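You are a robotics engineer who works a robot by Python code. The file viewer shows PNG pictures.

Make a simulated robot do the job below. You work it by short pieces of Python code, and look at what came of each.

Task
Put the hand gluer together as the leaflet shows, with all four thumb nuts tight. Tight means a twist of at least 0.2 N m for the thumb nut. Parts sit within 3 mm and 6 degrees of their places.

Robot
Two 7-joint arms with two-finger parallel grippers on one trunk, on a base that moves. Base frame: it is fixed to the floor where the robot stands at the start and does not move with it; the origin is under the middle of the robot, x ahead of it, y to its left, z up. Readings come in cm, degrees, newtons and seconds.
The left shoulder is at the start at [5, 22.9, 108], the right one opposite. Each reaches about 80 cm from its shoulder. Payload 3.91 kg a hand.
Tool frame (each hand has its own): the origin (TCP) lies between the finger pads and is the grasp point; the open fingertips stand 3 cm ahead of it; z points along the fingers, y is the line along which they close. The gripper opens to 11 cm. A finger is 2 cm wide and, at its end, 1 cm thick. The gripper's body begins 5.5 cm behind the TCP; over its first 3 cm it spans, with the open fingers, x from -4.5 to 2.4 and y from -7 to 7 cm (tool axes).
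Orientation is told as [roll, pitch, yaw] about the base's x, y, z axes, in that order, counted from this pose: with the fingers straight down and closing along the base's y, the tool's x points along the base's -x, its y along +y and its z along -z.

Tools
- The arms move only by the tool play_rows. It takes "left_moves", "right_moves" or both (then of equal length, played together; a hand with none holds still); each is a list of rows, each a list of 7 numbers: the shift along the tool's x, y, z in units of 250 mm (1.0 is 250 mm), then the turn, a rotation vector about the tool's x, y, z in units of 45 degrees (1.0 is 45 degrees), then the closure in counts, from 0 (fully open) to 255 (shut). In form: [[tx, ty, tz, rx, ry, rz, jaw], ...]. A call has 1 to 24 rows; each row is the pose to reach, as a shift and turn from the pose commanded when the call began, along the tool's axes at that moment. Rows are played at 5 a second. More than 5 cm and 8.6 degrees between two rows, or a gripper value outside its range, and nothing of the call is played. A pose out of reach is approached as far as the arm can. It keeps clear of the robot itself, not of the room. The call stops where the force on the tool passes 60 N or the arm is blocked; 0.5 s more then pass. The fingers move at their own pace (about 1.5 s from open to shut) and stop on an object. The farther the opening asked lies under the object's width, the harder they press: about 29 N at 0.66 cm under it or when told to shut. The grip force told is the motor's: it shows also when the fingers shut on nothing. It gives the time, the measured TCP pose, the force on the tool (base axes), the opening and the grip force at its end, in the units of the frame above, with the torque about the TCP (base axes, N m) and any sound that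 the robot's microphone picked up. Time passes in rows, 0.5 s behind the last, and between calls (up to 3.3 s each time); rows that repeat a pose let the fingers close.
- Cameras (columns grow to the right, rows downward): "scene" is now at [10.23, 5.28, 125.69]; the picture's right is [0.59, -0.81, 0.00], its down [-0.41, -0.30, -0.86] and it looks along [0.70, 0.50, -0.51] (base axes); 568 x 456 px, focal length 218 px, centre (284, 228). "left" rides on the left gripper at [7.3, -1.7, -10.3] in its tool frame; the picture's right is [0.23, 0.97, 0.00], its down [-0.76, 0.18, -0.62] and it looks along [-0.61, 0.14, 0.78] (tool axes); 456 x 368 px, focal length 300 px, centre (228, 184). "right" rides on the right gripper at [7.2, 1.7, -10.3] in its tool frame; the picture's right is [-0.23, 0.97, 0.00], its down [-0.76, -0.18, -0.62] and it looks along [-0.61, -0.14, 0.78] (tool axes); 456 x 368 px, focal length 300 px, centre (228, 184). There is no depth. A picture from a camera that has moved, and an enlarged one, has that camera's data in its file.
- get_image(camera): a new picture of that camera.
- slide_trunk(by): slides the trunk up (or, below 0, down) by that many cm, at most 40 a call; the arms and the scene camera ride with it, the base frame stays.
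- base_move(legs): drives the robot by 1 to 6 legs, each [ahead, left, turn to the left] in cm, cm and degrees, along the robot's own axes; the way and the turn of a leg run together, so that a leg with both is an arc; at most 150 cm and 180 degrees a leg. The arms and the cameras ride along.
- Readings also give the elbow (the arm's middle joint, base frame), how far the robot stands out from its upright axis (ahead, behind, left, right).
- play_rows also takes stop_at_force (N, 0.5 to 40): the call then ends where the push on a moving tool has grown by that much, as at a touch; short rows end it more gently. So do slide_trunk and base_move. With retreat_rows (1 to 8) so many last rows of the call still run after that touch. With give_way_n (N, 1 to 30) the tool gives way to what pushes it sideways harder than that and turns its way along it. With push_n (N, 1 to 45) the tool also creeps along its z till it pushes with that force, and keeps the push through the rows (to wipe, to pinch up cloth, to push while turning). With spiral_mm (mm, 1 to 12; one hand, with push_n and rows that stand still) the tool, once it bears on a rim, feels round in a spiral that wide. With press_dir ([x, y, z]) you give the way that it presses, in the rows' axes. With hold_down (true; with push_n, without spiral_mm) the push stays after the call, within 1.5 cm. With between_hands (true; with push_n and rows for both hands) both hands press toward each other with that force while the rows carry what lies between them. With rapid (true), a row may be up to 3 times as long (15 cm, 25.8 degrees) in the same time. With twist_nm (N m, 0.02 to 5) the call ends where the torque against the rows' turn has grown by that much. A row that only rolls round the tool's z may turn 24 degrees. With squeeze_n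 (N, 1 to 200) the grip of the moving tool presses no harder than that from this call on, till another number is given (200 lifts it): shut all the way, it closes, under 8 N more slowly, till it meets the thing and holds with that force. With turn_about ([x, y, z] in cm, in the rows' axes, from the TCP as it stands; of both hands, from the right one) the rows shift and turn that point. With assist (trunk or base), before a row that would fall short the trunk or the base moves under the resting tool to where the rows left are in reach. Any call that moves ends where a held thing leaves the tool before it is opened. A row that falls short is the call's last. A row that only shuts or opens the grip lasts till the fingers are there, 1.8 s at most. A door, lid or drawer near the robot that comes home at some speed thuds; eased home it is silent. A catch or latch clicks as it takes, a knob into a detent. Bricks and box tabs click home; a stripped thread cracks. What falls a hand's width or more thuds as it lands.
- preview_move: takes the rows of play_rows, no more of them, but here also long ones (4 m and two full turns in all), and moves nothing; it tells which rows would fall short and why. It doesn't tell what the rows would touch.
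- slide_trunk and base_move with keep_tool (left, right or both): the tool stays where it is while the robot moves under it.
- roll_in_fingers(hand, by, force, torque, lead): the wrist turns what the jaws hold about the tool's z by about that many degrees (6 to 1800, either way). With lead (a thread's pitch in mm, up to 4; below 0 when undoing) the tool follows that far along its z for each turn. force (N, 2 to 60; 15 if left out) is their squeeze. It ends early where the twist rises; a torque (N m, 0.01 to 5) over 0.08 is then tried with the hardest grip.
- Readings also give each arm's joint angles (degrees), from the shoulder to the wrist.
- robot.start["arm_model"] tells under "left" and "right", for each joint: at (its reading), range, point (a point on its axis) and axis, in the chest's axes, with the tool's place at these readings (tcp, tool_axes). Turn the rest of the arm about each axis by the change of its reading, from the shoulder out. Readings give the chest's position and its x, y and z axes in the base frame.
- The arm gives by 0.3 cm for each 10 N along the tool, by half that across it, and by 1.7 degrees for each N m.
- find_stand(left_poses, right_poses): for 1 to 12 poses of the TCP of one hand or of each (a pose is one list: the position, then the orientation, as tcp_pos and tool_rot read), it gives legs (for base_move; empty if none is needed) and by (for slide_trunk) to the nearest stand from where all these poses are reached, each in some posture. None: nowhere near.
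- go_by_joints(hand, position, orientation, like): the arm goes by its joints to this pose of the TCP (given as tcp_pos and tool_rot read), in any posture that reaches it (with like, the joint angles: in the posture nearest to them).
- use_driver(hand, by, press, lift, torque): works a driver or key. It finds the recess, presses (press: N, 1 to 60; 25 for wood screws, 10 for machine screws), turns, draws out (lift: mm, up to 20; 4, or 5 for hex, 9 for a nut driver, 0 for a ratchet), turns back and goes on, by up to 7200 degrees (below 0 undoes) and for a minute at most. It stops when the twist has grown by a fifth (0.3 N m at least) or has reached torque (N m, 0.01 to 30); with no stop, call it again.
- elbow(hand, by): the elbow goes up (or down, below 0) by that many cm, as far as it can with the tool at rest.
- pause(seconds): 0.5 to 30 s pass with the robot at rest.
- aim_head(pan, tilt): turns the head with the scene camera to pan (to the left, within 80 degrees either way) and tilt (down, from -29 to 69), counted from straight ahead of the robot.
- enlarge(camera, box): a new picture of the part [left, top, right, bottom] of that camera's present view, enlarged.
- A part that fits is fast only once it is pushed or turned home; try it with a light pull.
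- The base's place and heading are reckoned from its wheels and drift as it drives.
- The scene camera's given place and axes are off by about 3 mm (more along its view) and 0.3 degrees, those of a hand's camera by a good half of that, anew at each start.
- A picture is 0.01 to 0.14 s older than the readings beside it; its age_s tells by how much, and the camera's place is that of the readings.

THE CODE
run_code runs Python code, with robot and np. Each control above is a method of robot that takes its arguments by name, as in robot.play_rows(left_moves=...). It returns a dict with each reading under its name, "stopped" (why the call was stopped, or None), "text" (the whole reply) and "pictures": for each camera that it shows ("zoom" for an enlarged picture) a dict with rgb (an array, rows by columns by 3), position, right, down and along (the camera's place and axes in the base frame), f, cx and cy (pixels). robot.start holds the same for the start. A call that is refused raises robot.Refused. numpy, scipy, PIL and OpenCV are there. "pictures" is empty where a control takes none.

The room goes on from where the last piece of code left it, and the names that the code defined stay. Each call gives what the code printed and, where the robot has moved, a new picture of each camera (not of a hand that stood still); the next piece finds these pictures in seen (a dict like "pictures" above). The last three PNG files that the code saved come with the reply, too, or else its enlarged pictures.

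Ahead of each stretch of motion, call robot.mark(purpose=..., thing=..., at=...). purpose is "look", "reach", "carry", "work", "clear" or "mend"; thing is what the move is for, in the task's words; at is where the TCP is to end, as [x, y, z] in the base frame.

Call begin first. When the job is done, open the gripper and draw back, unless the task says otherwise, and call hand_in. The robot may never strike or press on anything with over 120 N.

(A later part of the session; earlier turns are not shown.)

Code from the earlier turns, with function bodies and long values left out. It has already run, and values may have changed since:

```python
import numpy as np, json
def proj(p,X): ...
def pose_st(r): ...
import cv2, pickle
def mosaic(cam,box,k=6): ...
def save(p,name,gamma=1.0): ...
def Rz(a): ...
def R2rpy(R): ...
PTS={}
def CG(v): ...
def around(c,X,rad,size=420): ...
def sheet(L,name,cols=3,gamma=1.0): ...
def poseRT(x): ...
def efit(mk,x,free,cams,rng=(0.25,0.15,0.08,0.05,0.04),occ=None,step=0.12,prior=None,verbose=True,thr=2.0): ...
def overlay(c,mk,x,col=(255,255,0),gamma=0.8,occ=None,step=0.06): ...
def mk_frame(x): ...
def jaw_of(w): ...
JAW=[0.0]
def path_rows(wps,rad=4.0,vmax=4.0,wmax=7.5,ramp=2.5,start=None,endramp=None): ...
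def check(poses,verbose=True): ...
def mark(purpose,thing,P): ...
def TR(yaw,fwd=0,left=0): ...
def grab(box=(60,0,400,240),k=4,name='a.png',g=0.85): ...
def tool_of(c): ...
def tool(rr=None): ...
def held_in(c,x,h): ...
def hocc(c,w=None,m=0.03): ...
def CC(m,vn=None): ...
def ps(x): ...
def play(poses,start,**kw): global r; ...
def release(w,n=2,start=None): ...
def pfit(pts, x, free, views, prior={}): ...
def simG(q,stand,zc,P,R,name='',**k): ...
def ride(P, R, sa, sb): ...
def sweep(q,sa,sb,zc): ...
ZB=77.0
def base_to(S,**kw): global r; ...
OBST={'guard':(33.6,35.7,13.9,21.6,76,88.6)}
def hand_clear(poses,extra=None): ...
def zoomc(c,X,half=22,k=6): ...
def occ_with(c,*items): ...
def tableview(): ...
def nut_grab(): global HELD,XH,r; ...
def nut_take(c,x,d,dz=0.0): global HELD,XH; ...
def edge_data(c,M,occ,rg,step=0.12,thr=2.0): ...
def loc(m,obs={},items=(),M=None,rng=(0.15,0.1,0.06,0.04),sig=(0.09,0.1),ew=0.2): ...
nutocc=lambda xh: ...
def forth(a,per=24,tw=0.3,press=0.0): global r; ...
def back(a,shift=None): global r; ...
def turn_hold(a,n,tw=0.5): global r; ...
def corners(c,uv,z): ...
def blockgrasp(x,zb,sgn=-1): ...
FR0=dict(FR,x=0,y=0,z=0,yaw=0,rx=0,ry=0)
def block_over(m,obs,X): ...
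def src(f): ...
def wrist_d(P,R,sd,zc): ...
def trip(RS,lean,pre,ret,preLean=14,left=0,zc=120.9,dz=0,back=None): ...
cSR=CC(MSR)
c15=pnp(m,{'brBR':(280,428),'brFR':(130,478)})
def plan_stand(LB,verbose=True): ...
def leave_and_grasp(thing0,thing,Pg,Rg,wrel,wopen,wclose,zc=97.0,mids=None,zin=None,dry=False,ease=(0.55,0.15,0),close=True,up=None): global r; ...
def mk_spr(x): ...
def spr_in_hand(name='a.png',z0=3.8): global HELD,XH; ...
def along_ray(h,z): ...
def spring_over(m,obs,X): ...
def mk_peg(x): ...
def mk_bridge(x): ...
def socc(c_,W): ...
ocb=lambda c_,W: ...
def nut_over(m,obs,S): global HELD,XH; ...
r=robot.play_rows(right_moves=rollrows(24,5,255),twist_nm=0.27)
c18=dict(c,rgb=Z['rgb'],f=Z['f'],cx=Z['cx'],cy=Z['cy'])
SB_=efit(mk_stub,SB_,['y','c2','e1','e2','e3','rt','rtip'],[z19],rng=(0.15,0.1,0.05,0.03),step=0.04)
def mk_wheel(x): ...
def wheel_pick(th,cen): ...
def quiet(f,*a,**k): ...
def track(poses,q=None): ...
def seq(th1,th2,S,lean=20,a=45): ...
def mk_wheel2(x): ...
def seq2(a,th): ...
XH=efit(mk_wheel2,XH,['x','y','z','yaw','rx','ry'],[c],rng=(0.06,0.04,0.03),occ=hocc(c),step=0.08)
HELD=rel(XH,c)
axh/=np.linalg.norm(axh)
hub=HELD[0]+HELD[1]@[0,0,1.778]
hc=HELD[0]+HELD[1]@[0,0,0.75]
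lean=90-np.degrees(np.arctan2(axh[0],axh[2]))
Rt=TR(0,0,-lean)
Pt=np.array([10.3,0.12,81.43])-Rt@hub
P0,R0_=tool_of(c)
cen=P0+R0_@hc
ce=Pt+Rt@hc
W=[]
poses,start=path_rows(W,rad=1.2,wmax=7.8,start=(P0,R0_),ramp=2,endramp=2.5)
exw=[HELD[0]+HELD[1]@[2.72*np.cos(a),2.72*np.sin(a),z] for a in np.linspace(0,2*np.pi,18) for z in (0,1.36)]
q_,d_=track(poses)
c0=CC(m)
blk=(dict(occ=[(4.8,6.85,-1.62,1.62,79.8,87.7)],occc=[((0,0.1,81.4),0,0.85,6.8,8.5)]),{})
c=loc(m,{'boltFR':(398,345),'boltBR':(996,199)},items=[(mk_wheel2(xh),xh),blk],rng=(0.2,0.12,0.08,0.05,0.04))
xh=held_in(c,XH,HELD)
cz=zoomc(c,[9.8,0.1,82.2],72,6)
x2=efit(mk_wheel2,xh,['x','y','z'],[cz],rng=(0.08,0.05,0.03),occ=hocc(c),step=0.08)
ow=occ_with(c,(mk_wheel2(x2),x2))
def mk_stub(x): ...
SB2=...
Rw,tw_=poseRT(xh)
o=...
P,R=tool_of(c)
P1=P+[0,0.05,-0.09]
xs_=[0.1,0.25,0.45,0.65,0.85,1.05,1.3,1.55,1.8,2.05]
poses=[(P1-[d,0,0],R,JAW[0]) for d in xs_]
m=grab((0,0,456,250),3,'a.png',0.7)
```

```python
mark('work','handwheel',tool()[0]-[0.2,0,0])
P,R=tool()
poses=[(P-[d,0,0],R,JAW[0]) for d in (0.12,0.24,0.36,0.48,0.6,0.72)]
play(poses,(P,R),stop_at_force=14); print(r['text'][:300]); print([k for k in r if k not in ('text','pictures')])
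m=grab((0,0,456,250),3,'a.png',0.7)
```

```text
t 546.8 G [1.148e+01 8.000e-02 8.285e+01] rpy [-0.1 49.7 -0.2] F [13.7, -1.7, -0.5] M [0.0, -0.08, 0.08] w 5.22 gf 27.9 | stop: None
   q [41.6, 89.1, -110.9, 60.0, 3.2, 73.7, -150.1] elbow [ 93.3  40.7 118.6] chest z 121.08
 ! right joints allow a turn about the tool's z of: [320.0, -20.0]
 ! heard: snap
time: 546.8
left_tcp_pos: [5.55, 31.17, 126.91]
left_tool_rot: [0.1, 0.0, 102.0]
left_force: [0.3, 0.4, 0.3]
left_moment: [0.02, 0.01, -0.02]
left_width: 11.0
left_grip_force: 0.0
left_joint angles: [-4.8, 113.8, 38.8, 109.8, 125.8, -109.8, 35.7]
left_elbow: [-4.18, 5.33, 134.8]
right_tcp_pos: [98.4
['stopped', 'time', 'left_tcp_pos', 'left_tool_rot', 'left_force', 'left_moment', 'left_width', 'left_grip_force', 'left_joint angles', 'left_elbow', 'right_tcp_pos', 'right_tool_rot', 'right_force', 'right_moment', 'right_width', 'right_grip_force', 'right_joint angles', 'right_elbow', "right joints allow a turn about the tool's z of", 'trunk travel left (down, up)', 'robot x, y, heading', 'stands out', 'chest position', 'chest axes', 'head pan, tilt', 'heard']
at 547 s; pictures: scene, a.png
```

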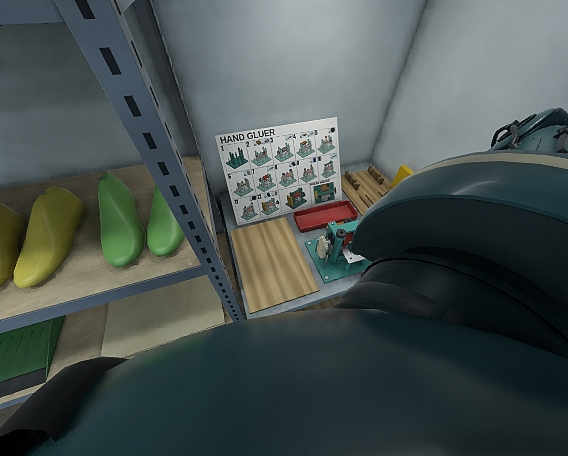

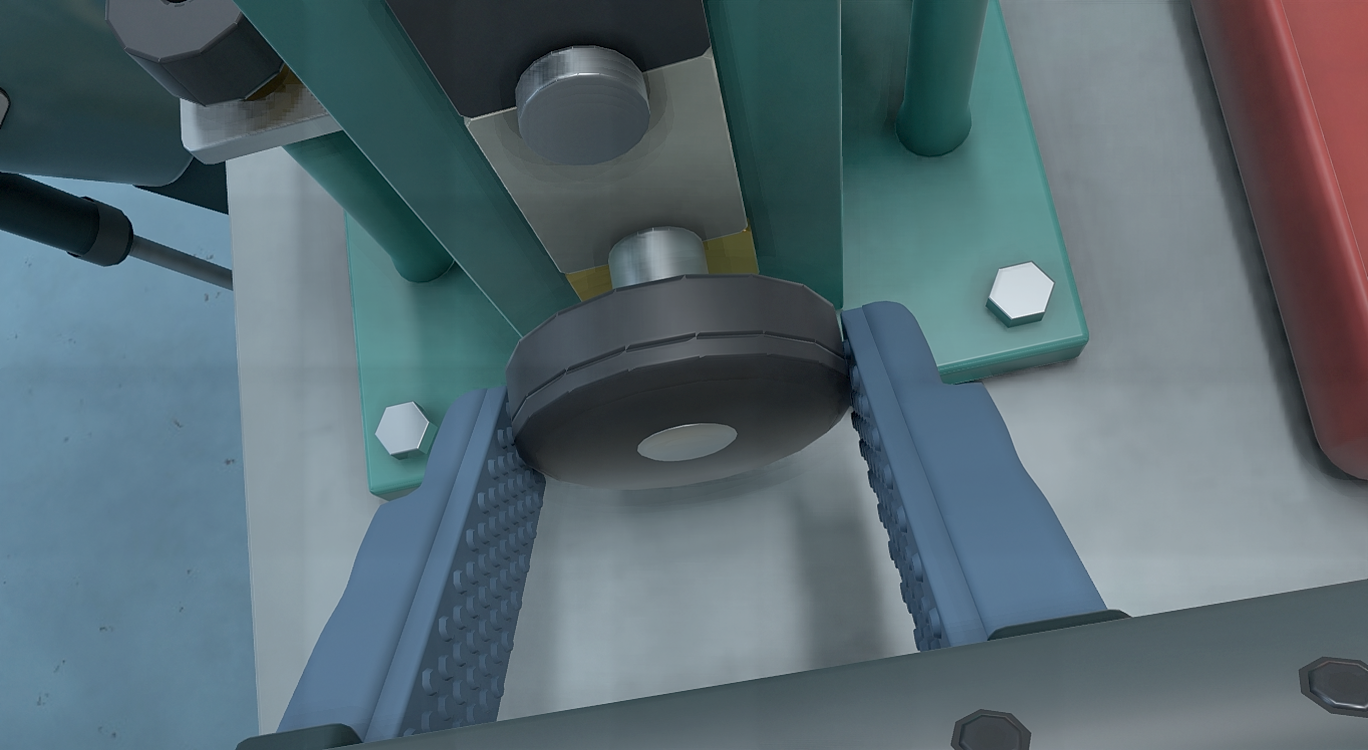

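```python
def wheel_state(m,obs):
    c0=CC(m); xh=held_in(c0,XH,HELD)
    c=loc(m,obs,items=[(mk_wheel2(xh),xh),blk],rng=(0.2,0.12,0.08,0.05,0.04))
    xh=held_in(c,XH,HELD); cz=zoomc(c,[8.0,0.1,82.6],72,6); ow=occ_with(c,(mk_wheel2(xh),xh))
    s=efit(mk_stub,dict(SB2,c2=6.85,e1=8.35,z=81.39),['y','c2'],[cz],rng=(0.2,0.12,0.08,0.05,0.03),step=0.04,occ=ow)
    Rw,tw_=poseRT(xh); print('hub',(tw_+Rw@[0,0,1.778]).round(3)); save(overlay(cz,mk_stub,s,occ=ow,gamma=0.7),'a.png',1); return c,s
c,s=wheel_state(m,{'boltFR':(402,427),'boltBR':(1020,288)})
```

```text
loc [-0.04 -0.09  0.02  0.01 -0.07  0.09] edges 327 med 0.52 {'boltFR': [-0.2, -0.5], 'boltBR': [0.9, 0.5]}
{'y': 0.038, 'c2': 6.735} n 132 med 0.22
hub [8.2590e+00 4.1000e-02 8.1394e+01]
at 547 s; pictures: a.png
```

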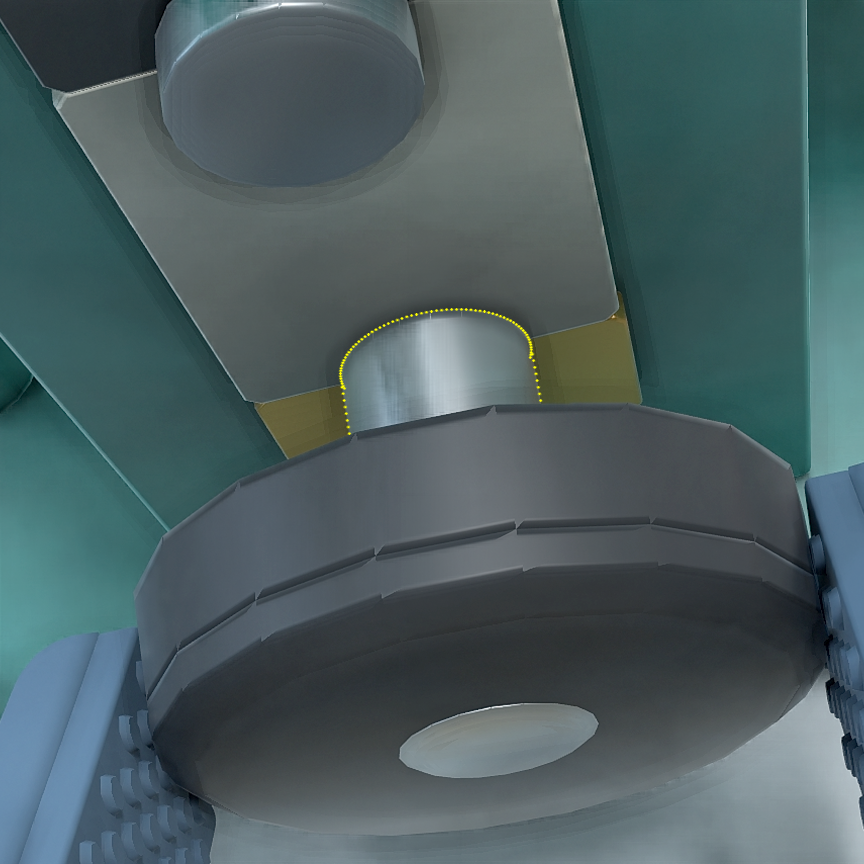

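```python
P,R=tool_of(c)
poses=[(P+[d,0,0],R,JAW[0]) for d in (0.3,0.6,0.78,0.88)]
play(poses,(P,R))
m=grab((0,0,456,250),3,'b.png',0.7); c0=CC(m); print({n:proj(c0,PTS[n]).round(0) for n in ('boltFR','boltBR')})
c,s=wheel_state(m,{})
```

```text
t 548.0 G [11.67  0.09 82.81] rpy [-0.3 50.4 -0.4] F [-0.9, 0.3, 1.2] M [0.0, -0.03, 0.01] w 5.22 gf 28.3 | stop: None
   q [40.8, 88.0, -111.2, 57.7, 4.7, 75.7, -150.9] elbow [ 93.2  41.  118.4] chest z 121.04
 ! right joints allow a turn about the tool's z of: [320.0, -20.0]
{'boltFR': array([399., 417.]), 'boltBR': array([1016.,  280.])}
loc [-0.01 -0.08  0.04  0.02 -0.   -0.  ] edges 337 med 0.39 
{'y': 0.086, 'c2': 6.931} n 130 med 0.27
hub [ 8.435  0.088 81.371]
at 548 s; pictures: scene, b.png, a.png
```

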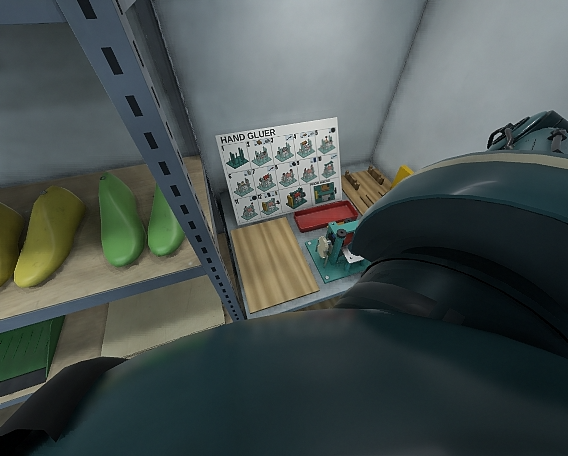

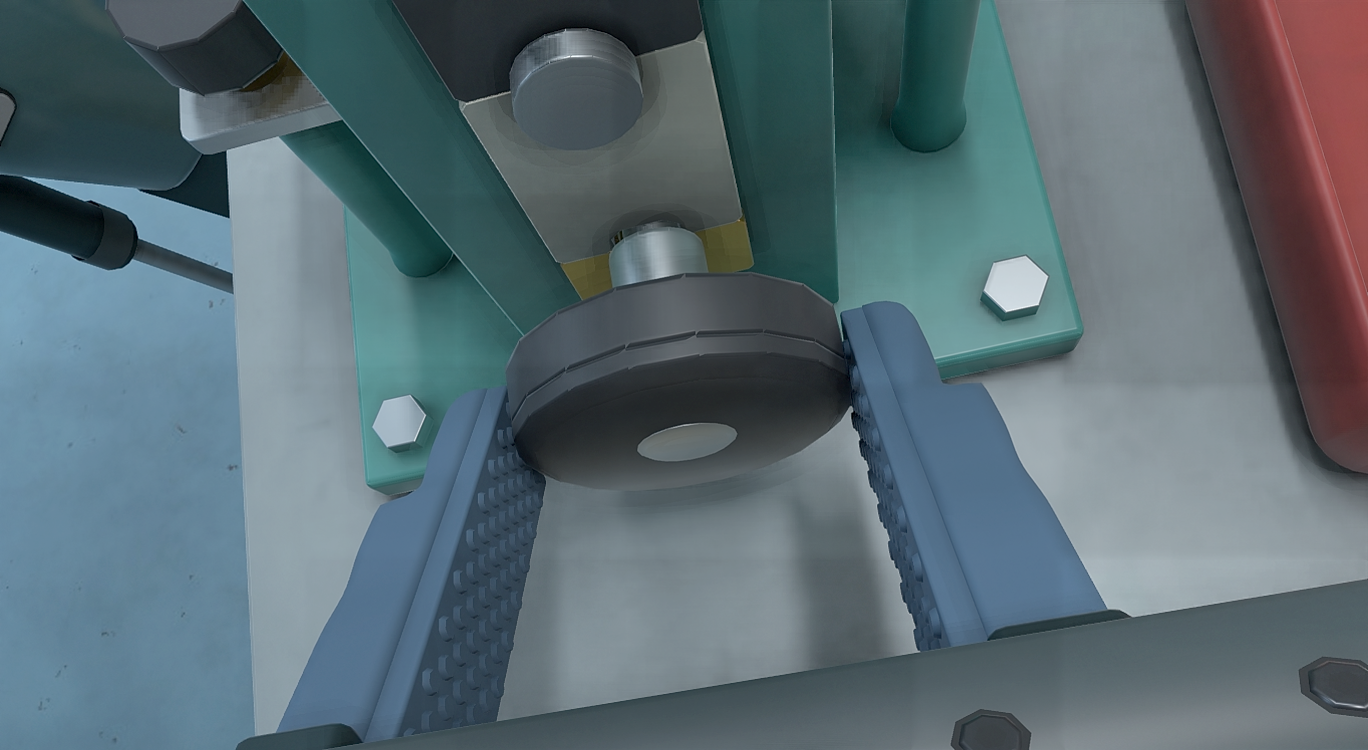

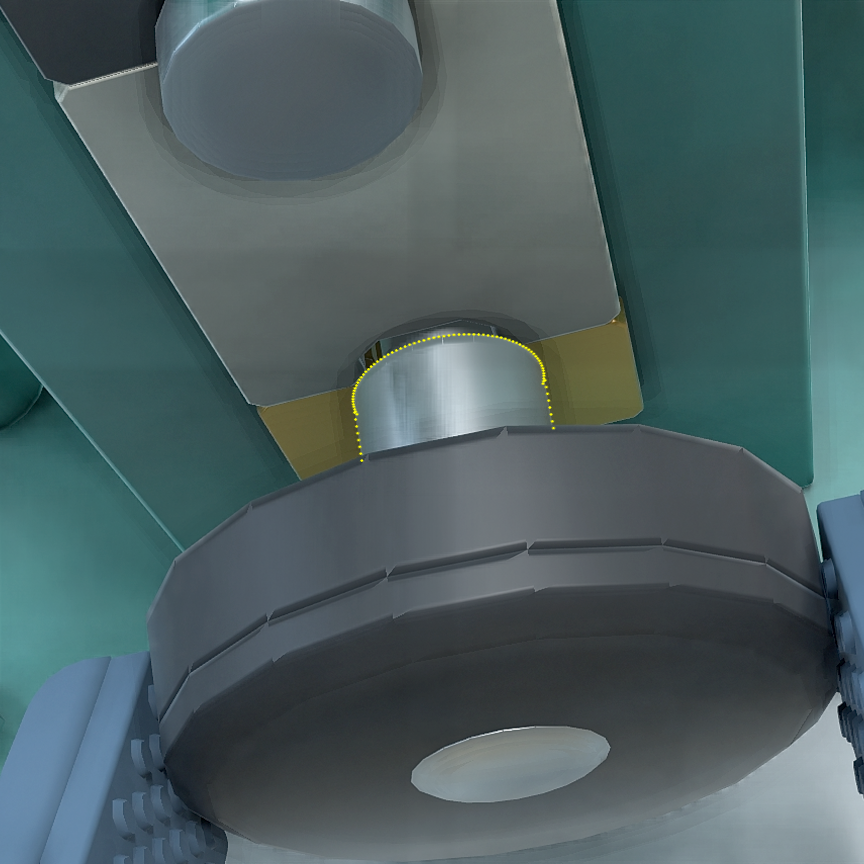

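```python
L=[]
for n_,cc_ in (('MS',CG('MS')),('MR',CG('MR')),('MR3',CG('MR3')),('MS2',CG('MS2')),('H8',CG('H8')),('H12',CG('H12')),('H14',CG('H14')),('c15',c15),('H6',CG('H6'))):
    p_=np.array([34.6,17.7,83]); u=proj(cc_,p_); dep=(p_-cc_['position'])@cc_['along']; h_,w_=cc_['rgb'].shape[:2]
    print(n_,u.round(0),round(dep),(w_,h_))
    if dep>0 and -100<u[0]<w_+100 and -100<u[1]<h_+100: L.append(around(cc_,p_,8.5,440))
sheet(L,'a.png',3,0.8)
Z1=mosaic('scene',[255,178,345,228],12); save(Z1,'b.png',0.9)
```

```text
MS [1570.  191.] 67 (1944, 900)
MR [ 50. 778.] 57 (1520, 980)
MR3 [-142.  967.] 57 (1700, 750)
MS2 [1380.  225.] 75 (1710, 900)
H8 [926. 871.] 31 (1600, 1000)
H12 [ 814. -670.] 8 (1368, 720)
H14 [ 2396. -1244.] 6 (1368, 720)
c15 [273. 690.] 27 (1248, 690)
H6 [ 73. 844.] 36 (1368, 720)
at 548 s; pictures: a.png, b.png
```

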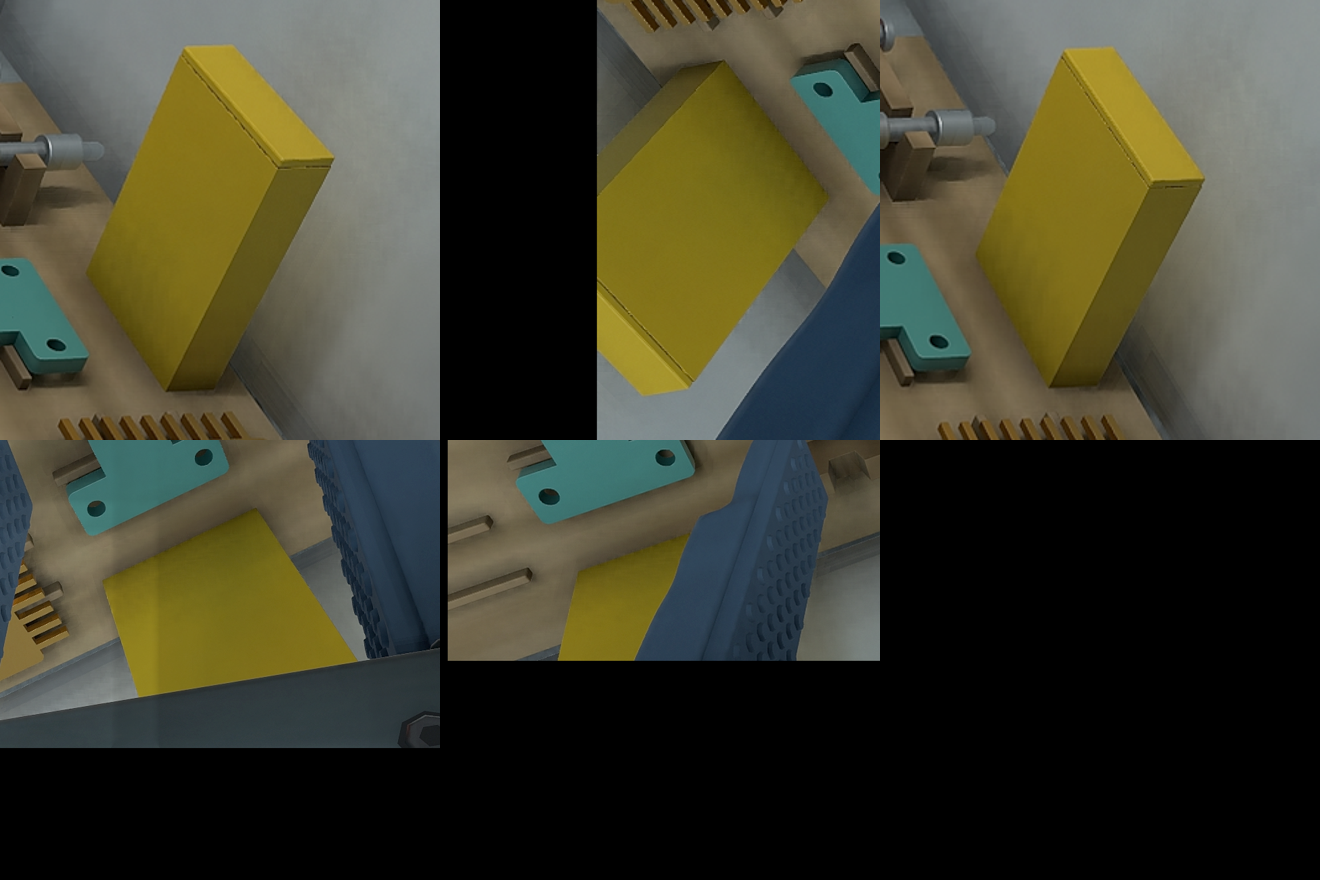

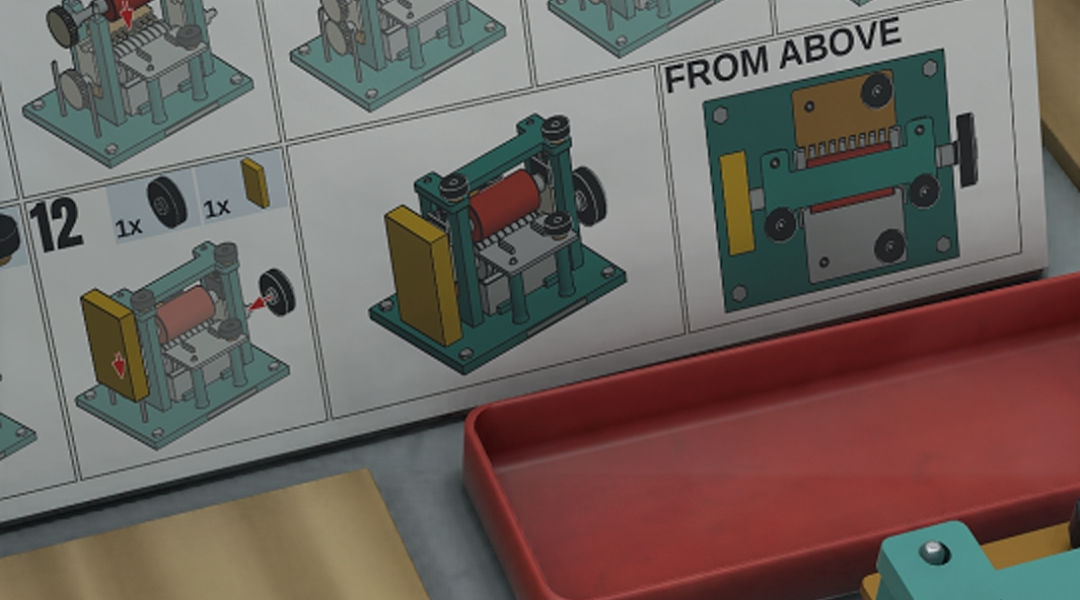

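```python
def mk_guard(x): return dict(box=[(-x['w']/2,x['w']/2,-x['l']/2,x['l']/2,0,x['h'])])
GD=dict(w=1.8,l=7.4,h=11.3,x=34.6,y=17.7,z=ZB,yaw=-0.5,rx=0,ry=0)
cams=[CG('MS'),CG('MS2'),CG('MR')]
GD=efit(mk_guard,GD,['x','y','yaw','w','l','h'],cams,rng=(0.4,0.25,0.15,0.1,0.06),step=0.2)
sheet([overlay(around(cc_,[34.6,17.7,83],8.5,440),mk_guard,GD,step=0.3) for cc_ in cams],'a.png',3)
print({k:np.round(PTS[k],2) for k in ('boltFL','boltFR','boltBL','boltBR','gF','gB')})
src_=np.float32([[740,293],[944,244],[721,115],[930,68]]); dst=np.float32([PTS[k][:2] for k in ('boltFL','boltFR','boltBL','boltBR')])
S_=40; to=lambda p:np.float32(np.c_[(np.array(p)[:,0]+13)*S_,(10-np.array(p)[:,1])*S_])
Hm=cv2.getPerspectiveTransform(src_,to(dst)); im=cv2.warpPerspective(np.asarray(Z1['rgb']),Hm,(26*S_,20*S_),flags=cv2.INTER_CUBIC)
im=np.ascontiguousarray((255*(im/255.)**0.7).astype(np.uint8))
for k in ('gF','gB','fBL','fBR','fFL','fFR','tL','cL','nT','nC','boltFL','boltFR','boltBL','boltBR'):
    u=to([PTS[k][:2]])[0]; cv2.drawMarker(im,(int(u[0]),int(u[1])),(255,0,255),cv2.MARKER_CROSS,10,1)
save(dict(rgb=im),'b.png',1)
```

```text
{'x': 34.5, 'y': 18.041, 'yaw': -0.378, 'w': 1.738, 'l': 8.421, 'h': 10.942} n 379 med 0.60
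{'boltFL': array([-9.6 , -6.6 , 77.42]), 'boltFR': array([ 7.  , -6.6 , 77.42]), 'boltBL': array([-9.6 ,  6.6 , 77.42]), 'boltBR': array([ 7.  ,  6.6 , 77.42]), 'gF': array([-8.8 , -3.1 , 83.53]), 'gB': array([-8.8 ,  3.1 , 83.53])}
at 548 s; pictures: a.png, b.png
```

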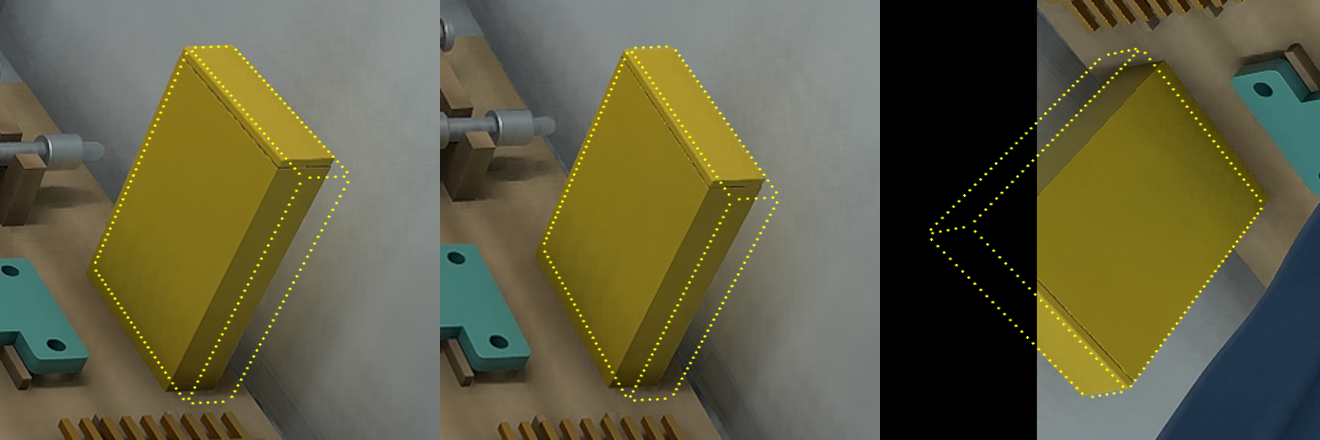

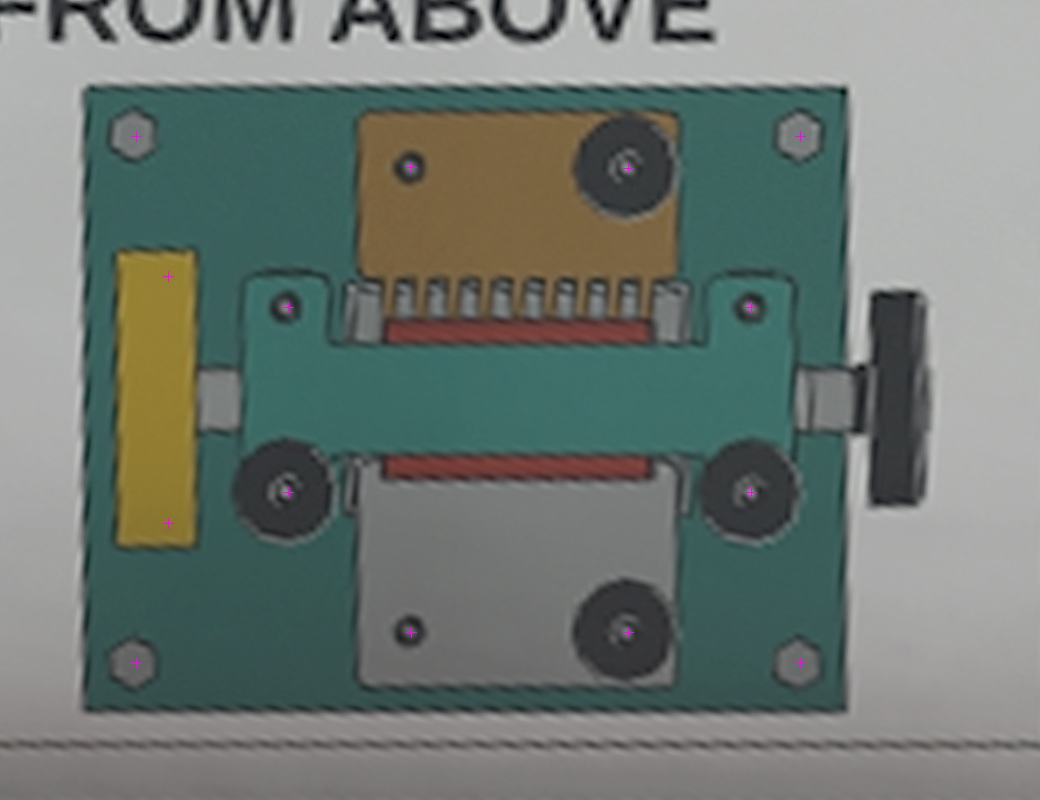

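```python
crs=[around(cc_,[34.6,17.7,83],8.5,440) for cc_ in cams]
def gpts_(x): return {n+e+t:(sx*x['w']/2,sy*x['l']/2,z) for n,sx in (('L',-1),('R',1)) for e,sy in (('F',-1),('B',1)) for t,z in (('0',0),('1',x['h']))}
GD=dict(w=2.0,l=7.4,h=11.3,x=34.6,y=17.7,z=ZB,yaw=-0.5,rx=0,ry=0)
GD=pfit(gpts_,GD,['x','y','yaw','w','l','h'],[(crs[0],{'LB1':(184,47),'RB1':(233,45),'RF1':(334,158),'LF1':(281,163),'LB0':(86,274),'LF0':(166,390),'RF0':(213,389)}),
 (crs[1],{'LB1':(184,50),'RB1':(234,48),'RF1':(325,179),'LF1':(271,182),'LB0':(96,254),'LF0':(171,387),'RF0':(218,385)}),
 (crs[2],{'LF0':(284,61),'LB0':(388,202),'LB1':(251,388),'RB1':(204,397)})])
GD=efit(mk_guard,GD,['x','y','yaw','w','l','h'],cams+[CG('H8')],rng=(0.12,0.08,0.05),step=0.2,occ=lambda c_,W:(W[:,2]>84)&(c_['position'][2]<110))
sheet([overlay(around(cc_,[34.6,17.7,83],8.5,440),mk_guard,GD,step=0.3) for cc_ in cams],'a.png',3)
```

```text
{'x': 34.175, 'y': 18.287, 'yaw': -0.806, 'w': 1.951, 'l': 7.403, 'h': 11.125} [-0.1  0.6  0.2  1.2  1.   1.8  0.4 -1.5  0.9 -2.7  0.2  0.6  1.1 -0.2
 -0.5 -0.9 -1.  -0.6 -0.2  0.5  0.6 -0.4 -0.4 -1.7 -2.3 -0.6 -1.1 -0.7
 -0.8  0.1  0.8 -2.8 -1.3  0.3 -0.3 -1.1]
{'x': 34.097, 'y': 18.19, 'yaw': -0.53, 'w': 1.963, 'l': 7.366, 'h': 11.22} n 903 med 0.37
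at 548 s; pictures: a.png
```

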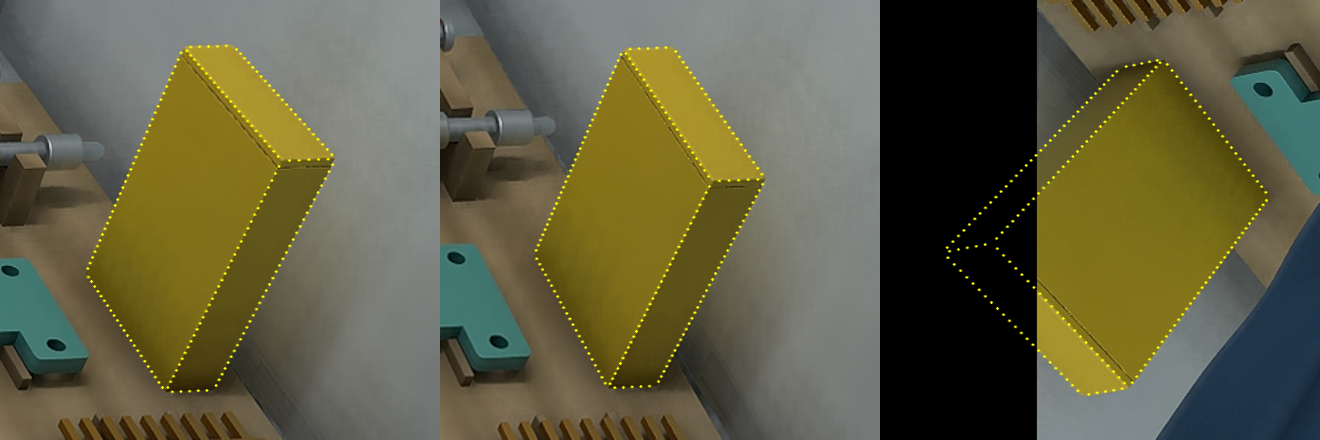

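```python
OBST['guard']=(33.1,35.1,14.5,21.9,76,88.2); OBST['wheel']=(8.4,10.2,-2.7,2.8,78.7,84.1)
def gtrip(RS,lean,zc=121.1,via=None):
    print('==',RS,lean); q=np.array(r['right_joint angles']); sa=pose_st(r); P0,R0_=tool()
    Rg=TR(0,0,lean); g=np.array([GD['x']-0.15,GD['y'],ZB+GD['h']-1.3]); hc=np.array([0,0,1.6]); Pg=g-Rg@hc; Ph=Pg+[-1.5,0,4.5]
    q=simG(q,sa,zc,P0+[4,0,5],R0_,'out')
    Pp,Rp=ride(Ph,Rg,sa,RS); print('pre',Pp.round(1),R2rpy(Rp).round(0)); q=simG(q,sa,zc,Pp,Rp,'pre'); print('sweep %.1f'%sweep(q,sa,RS,zc))
    q=simG(q,RS,zc,Pg,Rg,'grasp'); q=simG(q,RS,zc,Pg+[-5,0,7],Rg,'lift')
    Pt=np.array([-9.02-0.15,0,77.09+GD['h']-1.3])-Rg@hc
    if via: 
        q=simG(q,RS,zc,Pt+[12,12.5,9.5],Rg,'behind'); q=simG(q,RS,zc,Pt+[-3,10,9],Rg,'behind2'); q=simG(q,RS,zc,Pt+[-3,0,7.5],Rg,'beside')
    else: q=simG(q,RS,zc,Pt+[20,7,16.5],Rg,'over'); q=simG(q,RS,zc,Pt+[0,0,16.5],Rg,'over2')
    q=simG(q,RS,zc,Pt+[0,0,7.2],Rg,'hover'); q=simG(q,RS,zc,Pt,Rg,'seat')
gtrip([52,15.4,118],17); gtrip([52,15.4,118],17,via=1); gtrip([51,15.4,122],17,via=1); gtrip([54,15.4,113],17,via=1)
```

```text
== [52, 15.4, 118] 17
out        q [  42.   94. -109.   55.    1.   83. -149.] elbow [ 94.  40. 121.] clear 2.2 limit margin 21 step 0
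pre [31.7 11.5 92.9] [  0. -17.  -7.]
pre        q [ 44.  91. -71.  51. -89.  67. -97.] elbow [ 93.  42. 121.] clear 2.1 limit margin 26 step 5
sweep 5.6
grasp      q [  41.   85.  -73.   40.  -84.   62. -103.] elbow [ 95.  48. 118.] clear 4.1 limit margin 38 step 1
lift       q [ 46.  95. -68.  62. -94.  72. -90.] elbow [ 97.  45. 122.] clear 4.3 limit margin 39 step 2
over       q [ 49. 115. -58. 117. -92.  88. -53.] elbow [ 99.  37. 129.] clear -0.4 limit margin 27 step 4
over2      q [ 52.  78. -44. 136. -91. 118.  -5.] elbow [ 93.  51. 117.] clear -0.3 limit margin -3 step 3
hover      q [  40.   78.  -53.  135. -107.  105.   -7.] elbow [ 93.  50. 116.] clear 12.6 limit margin -2 step 1
seat       q [  33.   74.  -59.  129. -119.   96.   -7.] elbow [ 93.  50. 113.] clear 12.6 limit margin 10 step 1
== [52, 15.4, 118] 17
out        q [  42.   94. -109.   55.    1.   83. -149.] elbow [ 94.  40. 121.] clear 2.2 limit margin 21 step 0
pre [31.7 11.5 92.9] [  0. -17.  -7.]
pre        q [ 44.  91. -71.  51. -89.  67. -97.] elbow [ 93.  42. 121.] clear 2.1 limit margin 26 step 5
sweep 5.6
grasp      q [  41.   85.  -73.   40.  -84.   62. -103.] elbow [ 95.  48. 118.] clear 4.1 limit margin 38 step 1
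lift       q [ 46.  95. -68.  62. -94.  72. -90.] elbow [ 97.  45. 122.] clear 4.3 limit margin 39 step 2
behind     q [  49.   91.  -59.  109. -104.   94.  -41.] elbow [ 97.  47. 121.] clear 4.5 limit margin 21 step 4
behind2    q [  55.   67.  -58.  113. -108.  110.  -20.] elbow [ 89.  54. 114.] clear 8.4 limit margin 5 step 1
beside     q [  49.   71.  -60.  133. -106.  108.   -2.] elbow [ 91.  52. 114.] clear 16.0 limit margin 5 step 1
hover      q [  46.   79.  -60.  135. -107.  103.   -6.] elbow [ 93.  50. 116.] clear 12.8 limit margin 7 step 0
seat       q [  39.   75.  -66.  129. -118.   95.   -6.] elbow [ 93.  50. 114.] clear 12.8 limit margin 10 step 1
== [51, 15.4, 122] 17
out        q [  42.   94. -109.   55.    1.   83. -149.] elbow [ 94.  40. 121.] clear 2.2 limit margin 21 step 0
pre [36.2  6.8 92.9] [  0. -17. -10.]
pre        q [  36.   96.  -74.   48.  -77.   61. -102.] elbow [ 94.  40. 122.] clear 1.0 limit margin 26 step 4
sweep 1.6
grasp      q [  33.   88.  -78.   36.  -70.   57. -109.] elbow [ 93.  50. 119.] clear 4.1 limit margin 34 step 1
lift       q [ 36. 101. -70.  60. -82.  64. -93.] elbow [ 95.  46. 125.] clear 4.3 limit margin 36 step 2
behind     q [ 36. 102. -53. 111. -98.  84. -42.] elbow [ 95.  46. 126.] clear 7.1 limit margin 31 step 4
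behind2    q [  42.   74.  -46.  117. -107.  109.  -20.] elbow [ 89.  54. 115.] clear 9.3 limit margin 6 step 2
beside     q [  35.   80.  -49.  137. -106.  104.   -3.] elbow [ 91.  52. 116.] clear 15.9 limit margin 7 step 1
hover      q [  33.   89.  -50.  138. -105.   96.   -6.] elbow [ 93.  50. 120.] clear 13.0 limit margin 6 step 0
seat       q [  26.   83.  -56.  132. -118.   89.   -5.] elbow [ 92.  51. 117.] clear 13.0 limit margin 6 step 1
== [54, 15.4, 113] 17
out        q [  42.   94. -109.   55.    1.   83. -149.] elbow [ 94.  40. 121.] clear 2.2 limit margin 21 step 0
pre [24.9 16.9 92.9] [  0. -17.  -2.]
pre        q [  54.   85.  -70.   54. -100.   73.  -92.] elbow [ 92.  44. 119.] clear 2.5 limit margin 27 step 5
sweep 4.9
grasp      q [ 50.  80. -72.  45. -97.  67. -97.] elbow [ 99.  46. 117.] clear 4.1 limit margin 42 step 1
lift       q [  56.   87.  -69.   64. -103.   79.  -86.] elbow [100.  44. 120.] clear 3.8 limit margin 36 step 1
behind     q [  61.   79.  -66.  106. -107.  100.  -40.] elbow [ 98.  47. 118.] clear 2.7 limit margin 15 step 4
behind2    q [  64.   56.  -67.  107. -109.  111.  -19.] elbow [ 89.  55. 114.] clear 8.4 limit margin 4 step 1
beside     q [  58.   59.  -68.  127. -107.  111.   -1.] elbow [ 91.  53. 113.] clear 15.9 limit margin 4 step 1
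hover      q [  56.   66.  -68.  130. -107.  108.   -5.] elbow [ 94.  51. 114.] clear 13.0 limit margin 4 step 0
seat       q [  49.   64.  -74.  124. -118.  100.   -6.] elbow [ 93.  51. 111.] clear 12.9 limit margin 7 step 1
at 548 s; pictures: none, as the robot has not moved
```

```python
def gtrip(RS,lean,zc=121.1):
    print('==',RS,lean); q=np.array(r['right_joint angles']); sa=pose_st(r); P0,R0_=tool()
    Rg=TR(0,0,lean); g=np.array([GD['x']-0.15,GD['y'],ZB+GD['h']-1.3]); hc=np.array([0,0,1.6]); Pg=g-Rg@hc; Ph=Pg+[-1.2,0,4.2]
    q=simG(q,sa,zc,P0+[4,0,4.5],R0_,'out')
    Pp,Rp=ride(Ph,Rg,sa,RS); print('pre',Pp.round(1),R2rpy(Rp).round(0)); q=simG(q,sa,zc,Pp,Rp,'pre'); print('sweep %.1f'%sweep(q,sa,RS,zc))
    q=simG(q,RS,zc,Pg,Rg,'grasp'); q=simG(q,RS,zc,Pg+[-4,0,6],Rg,'lift'); hand_clear([(Pg,Rg,jaw_of(9)),(Pp,Rp,jaw_of(9))])
    Pt=np.array([-9.02-0.15,0,77.09+GD['h']-1.3])-Rg@hc
    q=simG(q,RS,zc,Pt+[14,13,11.8],Rg,'behind'); q=simG(q,RS,zc,Pt+[-2,10,12],Rg,'behind2'); q=simG(q,RS,zc,Pt+[0,0,11.4],Rg,'over')
    q=simG(q,RS,zc,Pt+[0,0,7.0],Rg,'hover'); q=simG(q,RS,zc,Pt,Rg,'seat')
gtrip([53,15.4,118],15); gtrip([52.5,15.4,119.5],15)
```

```text
== [53, 15.4, 118] 15
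out        q [  42.   93. -110.   55.    2.   83. -149.] elbow [ 94.  40. 120.] clear 2.2 limit margin 21 step 0
pre [31.  11.6 92.7] [  0. -15.  -6.]
pre        q [ 46.  91. -72.  51. -87.  67. -98.] elbow [ 93.  42. 121.] clear 2.1 limit margin 25 step 5
sweep 4.6
grasp      q [  42.   86.  -75.   41.  -82.   62. -103.] elbow [ 96.  48. 118.] clear 3.4 limit margin 39 step 1
lift       q [ 47.  94. -70.  60. -91.  70. -92.] elbow [ 98.  45. 122.] clear 3.6 limit margin 41 step 1
hand clear {'wall': 1.7, 'leaflet': 99, 'guard': 0.8, 'frameL': 27.5, 'frameR': 18.7, 'studT': 29.3, 'gears': 31.8, 'redroller': 23.3, 'bridge': 18.9, 'nutL': 28.5, 'rack': 54.8, 'nutR': 20.5, 'door': 26.3, 'bench': 8.3, 'nutT': 27.8, 'tray': 18.3, 'wheel': 21.0}
behind     q [  52.   93.  -58.  108. -100.   94.  -45.] elbow [ 98.  46. 122.] clear 3.6 limit margin 21 step 4
behind2    q [  58.   68.  -56.  114. -104.  112.  -20.] elbow [ 90.  54. 115.] clear 6.8 limit margin 3 step 1
over       q [ 52.  79. -57. 136. -99. 107.  -5.] elbow [ 94.  51. 117.] clear 12.6 limit margin 3 step 1
hover      q [  47.   78.  -61.  135. -106.  101.   -6.] elbow [ 94.  50. 116.] clear 12.5 limit margin 8 step 0
seat       q [  40.   75.  -67.  129. -117.   93.   -6.] elbow [ 93.  51. 114.] clear 12.6 limit margin 10 step 1
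== [52.5, 15.4, 119.5] 15
out        q [  42.   93. -110.   55.    2.   83. -149.] elbow [ 94.  40. 120.] clear 2.2 limit margin 21 step 0
pre [32.9  9.8 92.7] [  0. -15.  -8.]
pre        q [  42.   93.  -73.   49.  -83.   65. -100.] elbow [ 94.  41. 121.] clear 1.9 limit margin 25 step 5
sweep 4.2
grasp      q [  39.   87.  -76.   40.  -77.   60. -105.] elbow [ 95.  49. 119.] clear 3.4 limit margin 38 step 1
lift       q [ 43.  97. -71.  59. -87.  68. -93.] elbow [ 97.  46. 123.] clear 3.6 limit margin 39 step 1
hand clear {'wall': 1.7, 'leaflet': 99, 'guard': 0.8, 'frameL': 28.6, 'frameR': 19.3, 'studT': 29.9, 'gears': 32.9, 'redroller': 23.9, 'bridge': 19.3, 'nutL': 29.3, 'rack': 56.8, 'nutR': 20.7, 'door': 24.6, 'bench': 8.3, 'nutT': 28.3, 'tray': 18.3, 'wheel': 21.4}
behind     q [ 47.  98. -56. 109. -98.  91. -46.] elbow [ 97.  45. 124.] clear 4.4 limit margin 24 step 4
behind2    q [  54.   71.  -52.  116. -104.  112.  -20.] elbow [ 90.  54. 115.] clear 6.9 limit margin 3 step 2
over       q [ 48.  83. -53. 138. -98. 105.  -6.] elbow [ 94.  50. 118.] clear 12.3 limit margin 4 step 1
hover      q [  43.   82.  -57.  136. -106.   99.   -6.] elbow [ 94.  50. 117.] clear 12.3 limit margin 6 step 0
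seat       q [  36.   78.  -64.  130. -117.   91.   -6.] elbow [ 93.  51. 115.] clear 12.5 limit margin 8 step 1
at 548 s; pictures: none, as the robot has not moved
```

```python
L=[]
for cc_ in (c15,CG('MS'),cSR,c18):
    o=dict(cc_); 
    polys=[[[38.1,y,76.7] for y in np.linspace(-9,43,30)],[[38.1,43,z] for z in np.linspace(76.7,100,20)]]
    a=np.ascontiguousarray((255*(np.asarray(cc_['rgb'])/255.)**0.7).astype(np.uint8))
    for pl in polys:
        for p_ in pl:
            if (np.array(p_)-cc_['position'])@cc_['along']>1:
                u=proj(cc_,p_)
                if np.abs(u).max()<5000: cv2.circle(a,(int(u[0]),int(u[1])),3,(255,0,0),-1)
    L.append(a)
save(dict(rgb=L[0]),'a.png',1); save(dict(rgb=L[1][:,1000:]),'b.png',1)
```

```text
at 548 s; pictures: a.png, b.png
```

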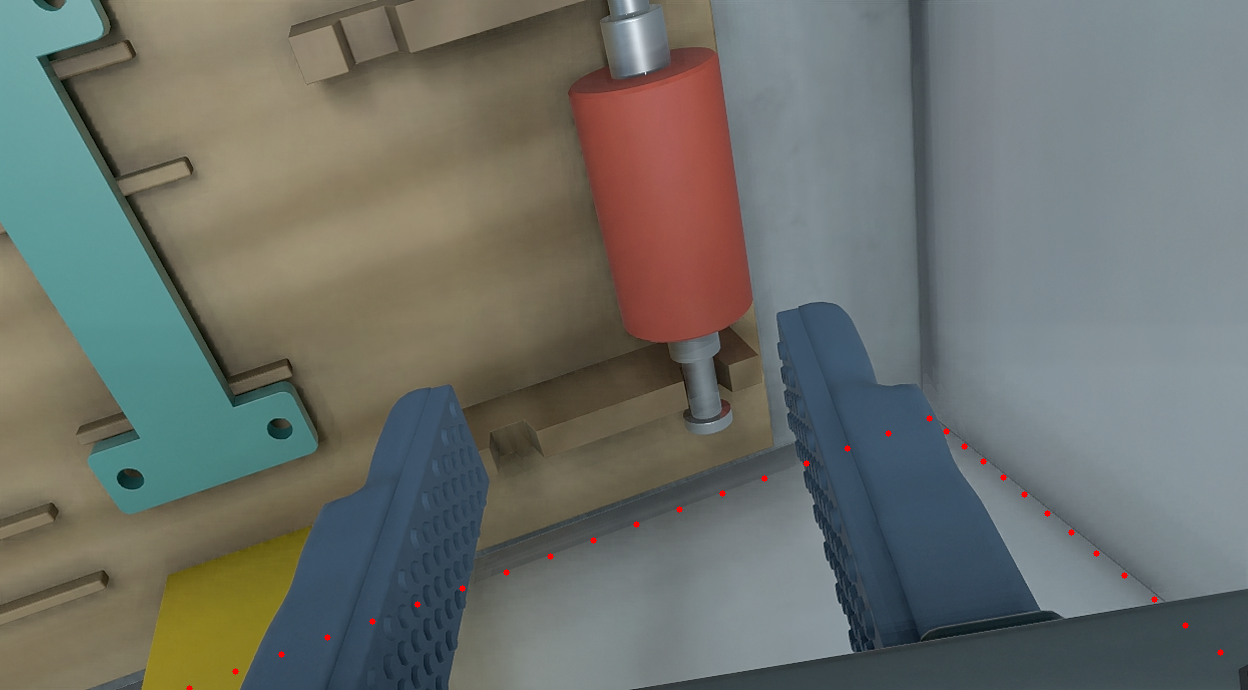

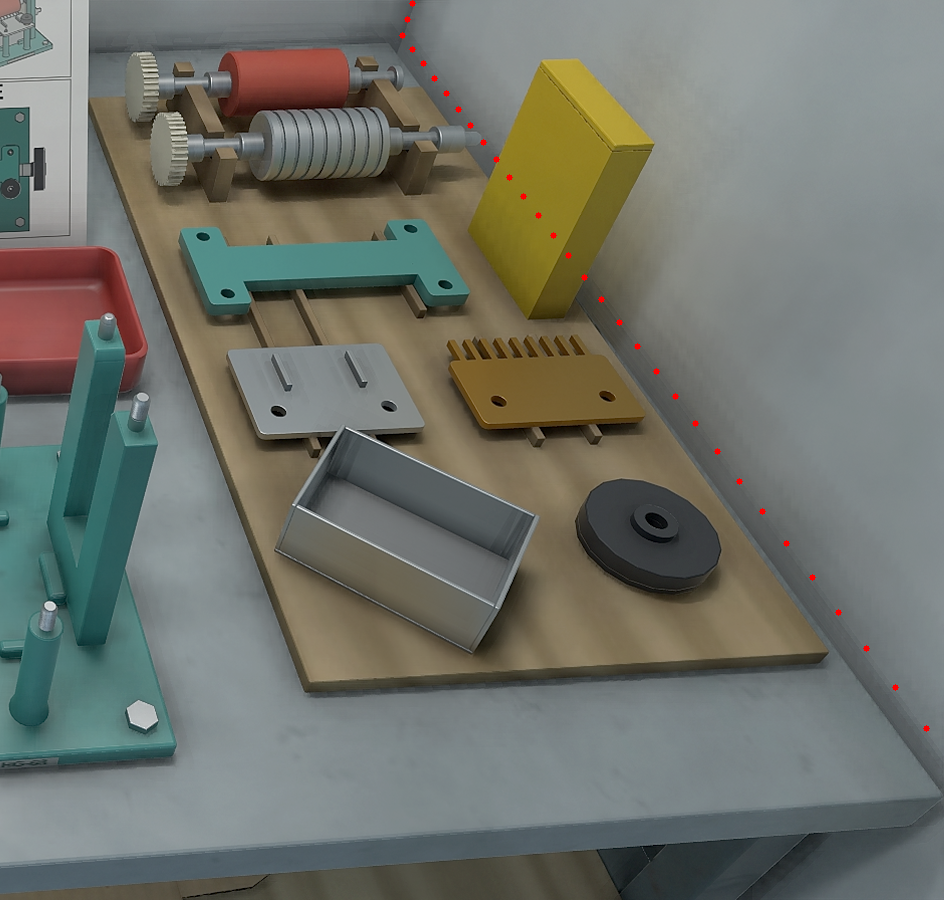

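```python
RS=[52.5,15.4,119]; LEAN=16; sa=pose_st(r)
Rg=Rz(GD['yaw'])@TR(0,0,LEAN); g=np.array([GD['x']-0.2,GD['y'],ZB+GD['h']-1.3]); Pg=g-Rg@[0,0,1.6]; Ph=Pg+[-1.3,0,4.8]
Pp,Rp=ride(Ph,Rg,sa,RS)
pre,start=release(6.8,1); P0,R0_=start; J0=JAW[0]; JAW[0]=jaw_of(6.8)
poses,_=path_rows([(P0+[3.6,0,3.8],R0_),([24,5,91.5],TR(-3,0,-20)),(Pp,Rp)],rad=[2.5,5,1],start=start)
poses=[(p[0],p[1],jaw_of(6.8 if i<3 else 9.4)) for i,p in enumerate(poses)]; JAW[0]=J0
q_,d_=track(pre+poses); print(q_.round(0),d_,Pp.round(1)); hand_clear(poses); print('sweep',sweep(q_,sa,RS,r['chest position'][2]))
assert d_['clear']>1.5 and d_['margin']>5
mark('clear','handwheel',P0); play(pre,start); mW=grab((100,0,360,200),4,'b.png',0.7)
mark('reach','guard',Pg); play(poses,start)
base_to(RS)
m=grab((0,0,456,250),3,'a.png',0.7); print(tool())
```

```text
[ 46.  92. -73.  49. -88.  68. -98.] {'clear': np.float64(2.0), 'margin': 21, 'reach': 57, 'j6': 67} [32.3 10.4 93.3]
hand clear {'wall': 2.1, 'leaflet': 17.7, 'guard': 1.9, 'frameL': 14.5, 'frameR': 2.9, 'studT': 6.3, 'gears': 17.5, 'redroller': 6.1, 'bridge': 6.8, 'nutL': 15.8, 'rack': 46.1, 'nutR': 7.1, 'door': 15.2, 'bench': 3.7, 'nutT': 5.3, 'tray': 4.7, 'wheel': 0.6}
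sweep 5.0710371037798865
t 548.5 G [1.170e+01 8.000e-02 8.282e+01] rpy [-0.3 50.4 -0.4] F [0.4, -0.6, 0.6] M [0.03, 0.0, 0.0] w 6.83 gf 0.2 | stop: None
   q [40.8, 88.0, -111.2, 57.8, 4.6, 75.6, -150.9] elbow [ 93.   40.8 118.4] chest z 121.04
 ! right joints allow a turn about the tool's z of: [320.0, -20.0]
t 551.3 G [32.28 10.41 93.37] rpy [  0.4 -16.1  -8.2] F [-0.1, -0.1, -0.2] M [-0.01, -0.04, 0.0] w 9.42 gf 0.0 | stop: None
   q [43.0, 91.9, -69.9, 49.3, -87.5, 67.4, -98.5] elbow [ 93.5  40.5 120.9] chest z 121.04
 ! right joints allow a turn about the tool's z of: [270.0, -70.0]
sweep clear 4.962136303328933
t 552.9 G [32.4  17.85 93.45] rpy [  0.3 -16.   -0.7] F [-0.3, 0.8, -0.9] M [0.0, 0.02, -0.01] w 9.42 gf 0.0 | stop: None
   q [43.0, 91.9, -69.9, 49.4, -87.4, 67.3, -98.5] elbow [ 96.8  46.  120.7] chest z 121.04
[ 52.1  14.7 118.5]
(array([32.39544871, 17.85430531, 93.45330955]), array([[-0.96108632,  0.01070335,  0.27604081],
       [ 0.01165195,  0.9999305 ,  0.00179655],
       [-0.27600239,  0.00494305, -0.96114424]]))
at 553 s; pictures: scene, right, left, b.png, a.png
```

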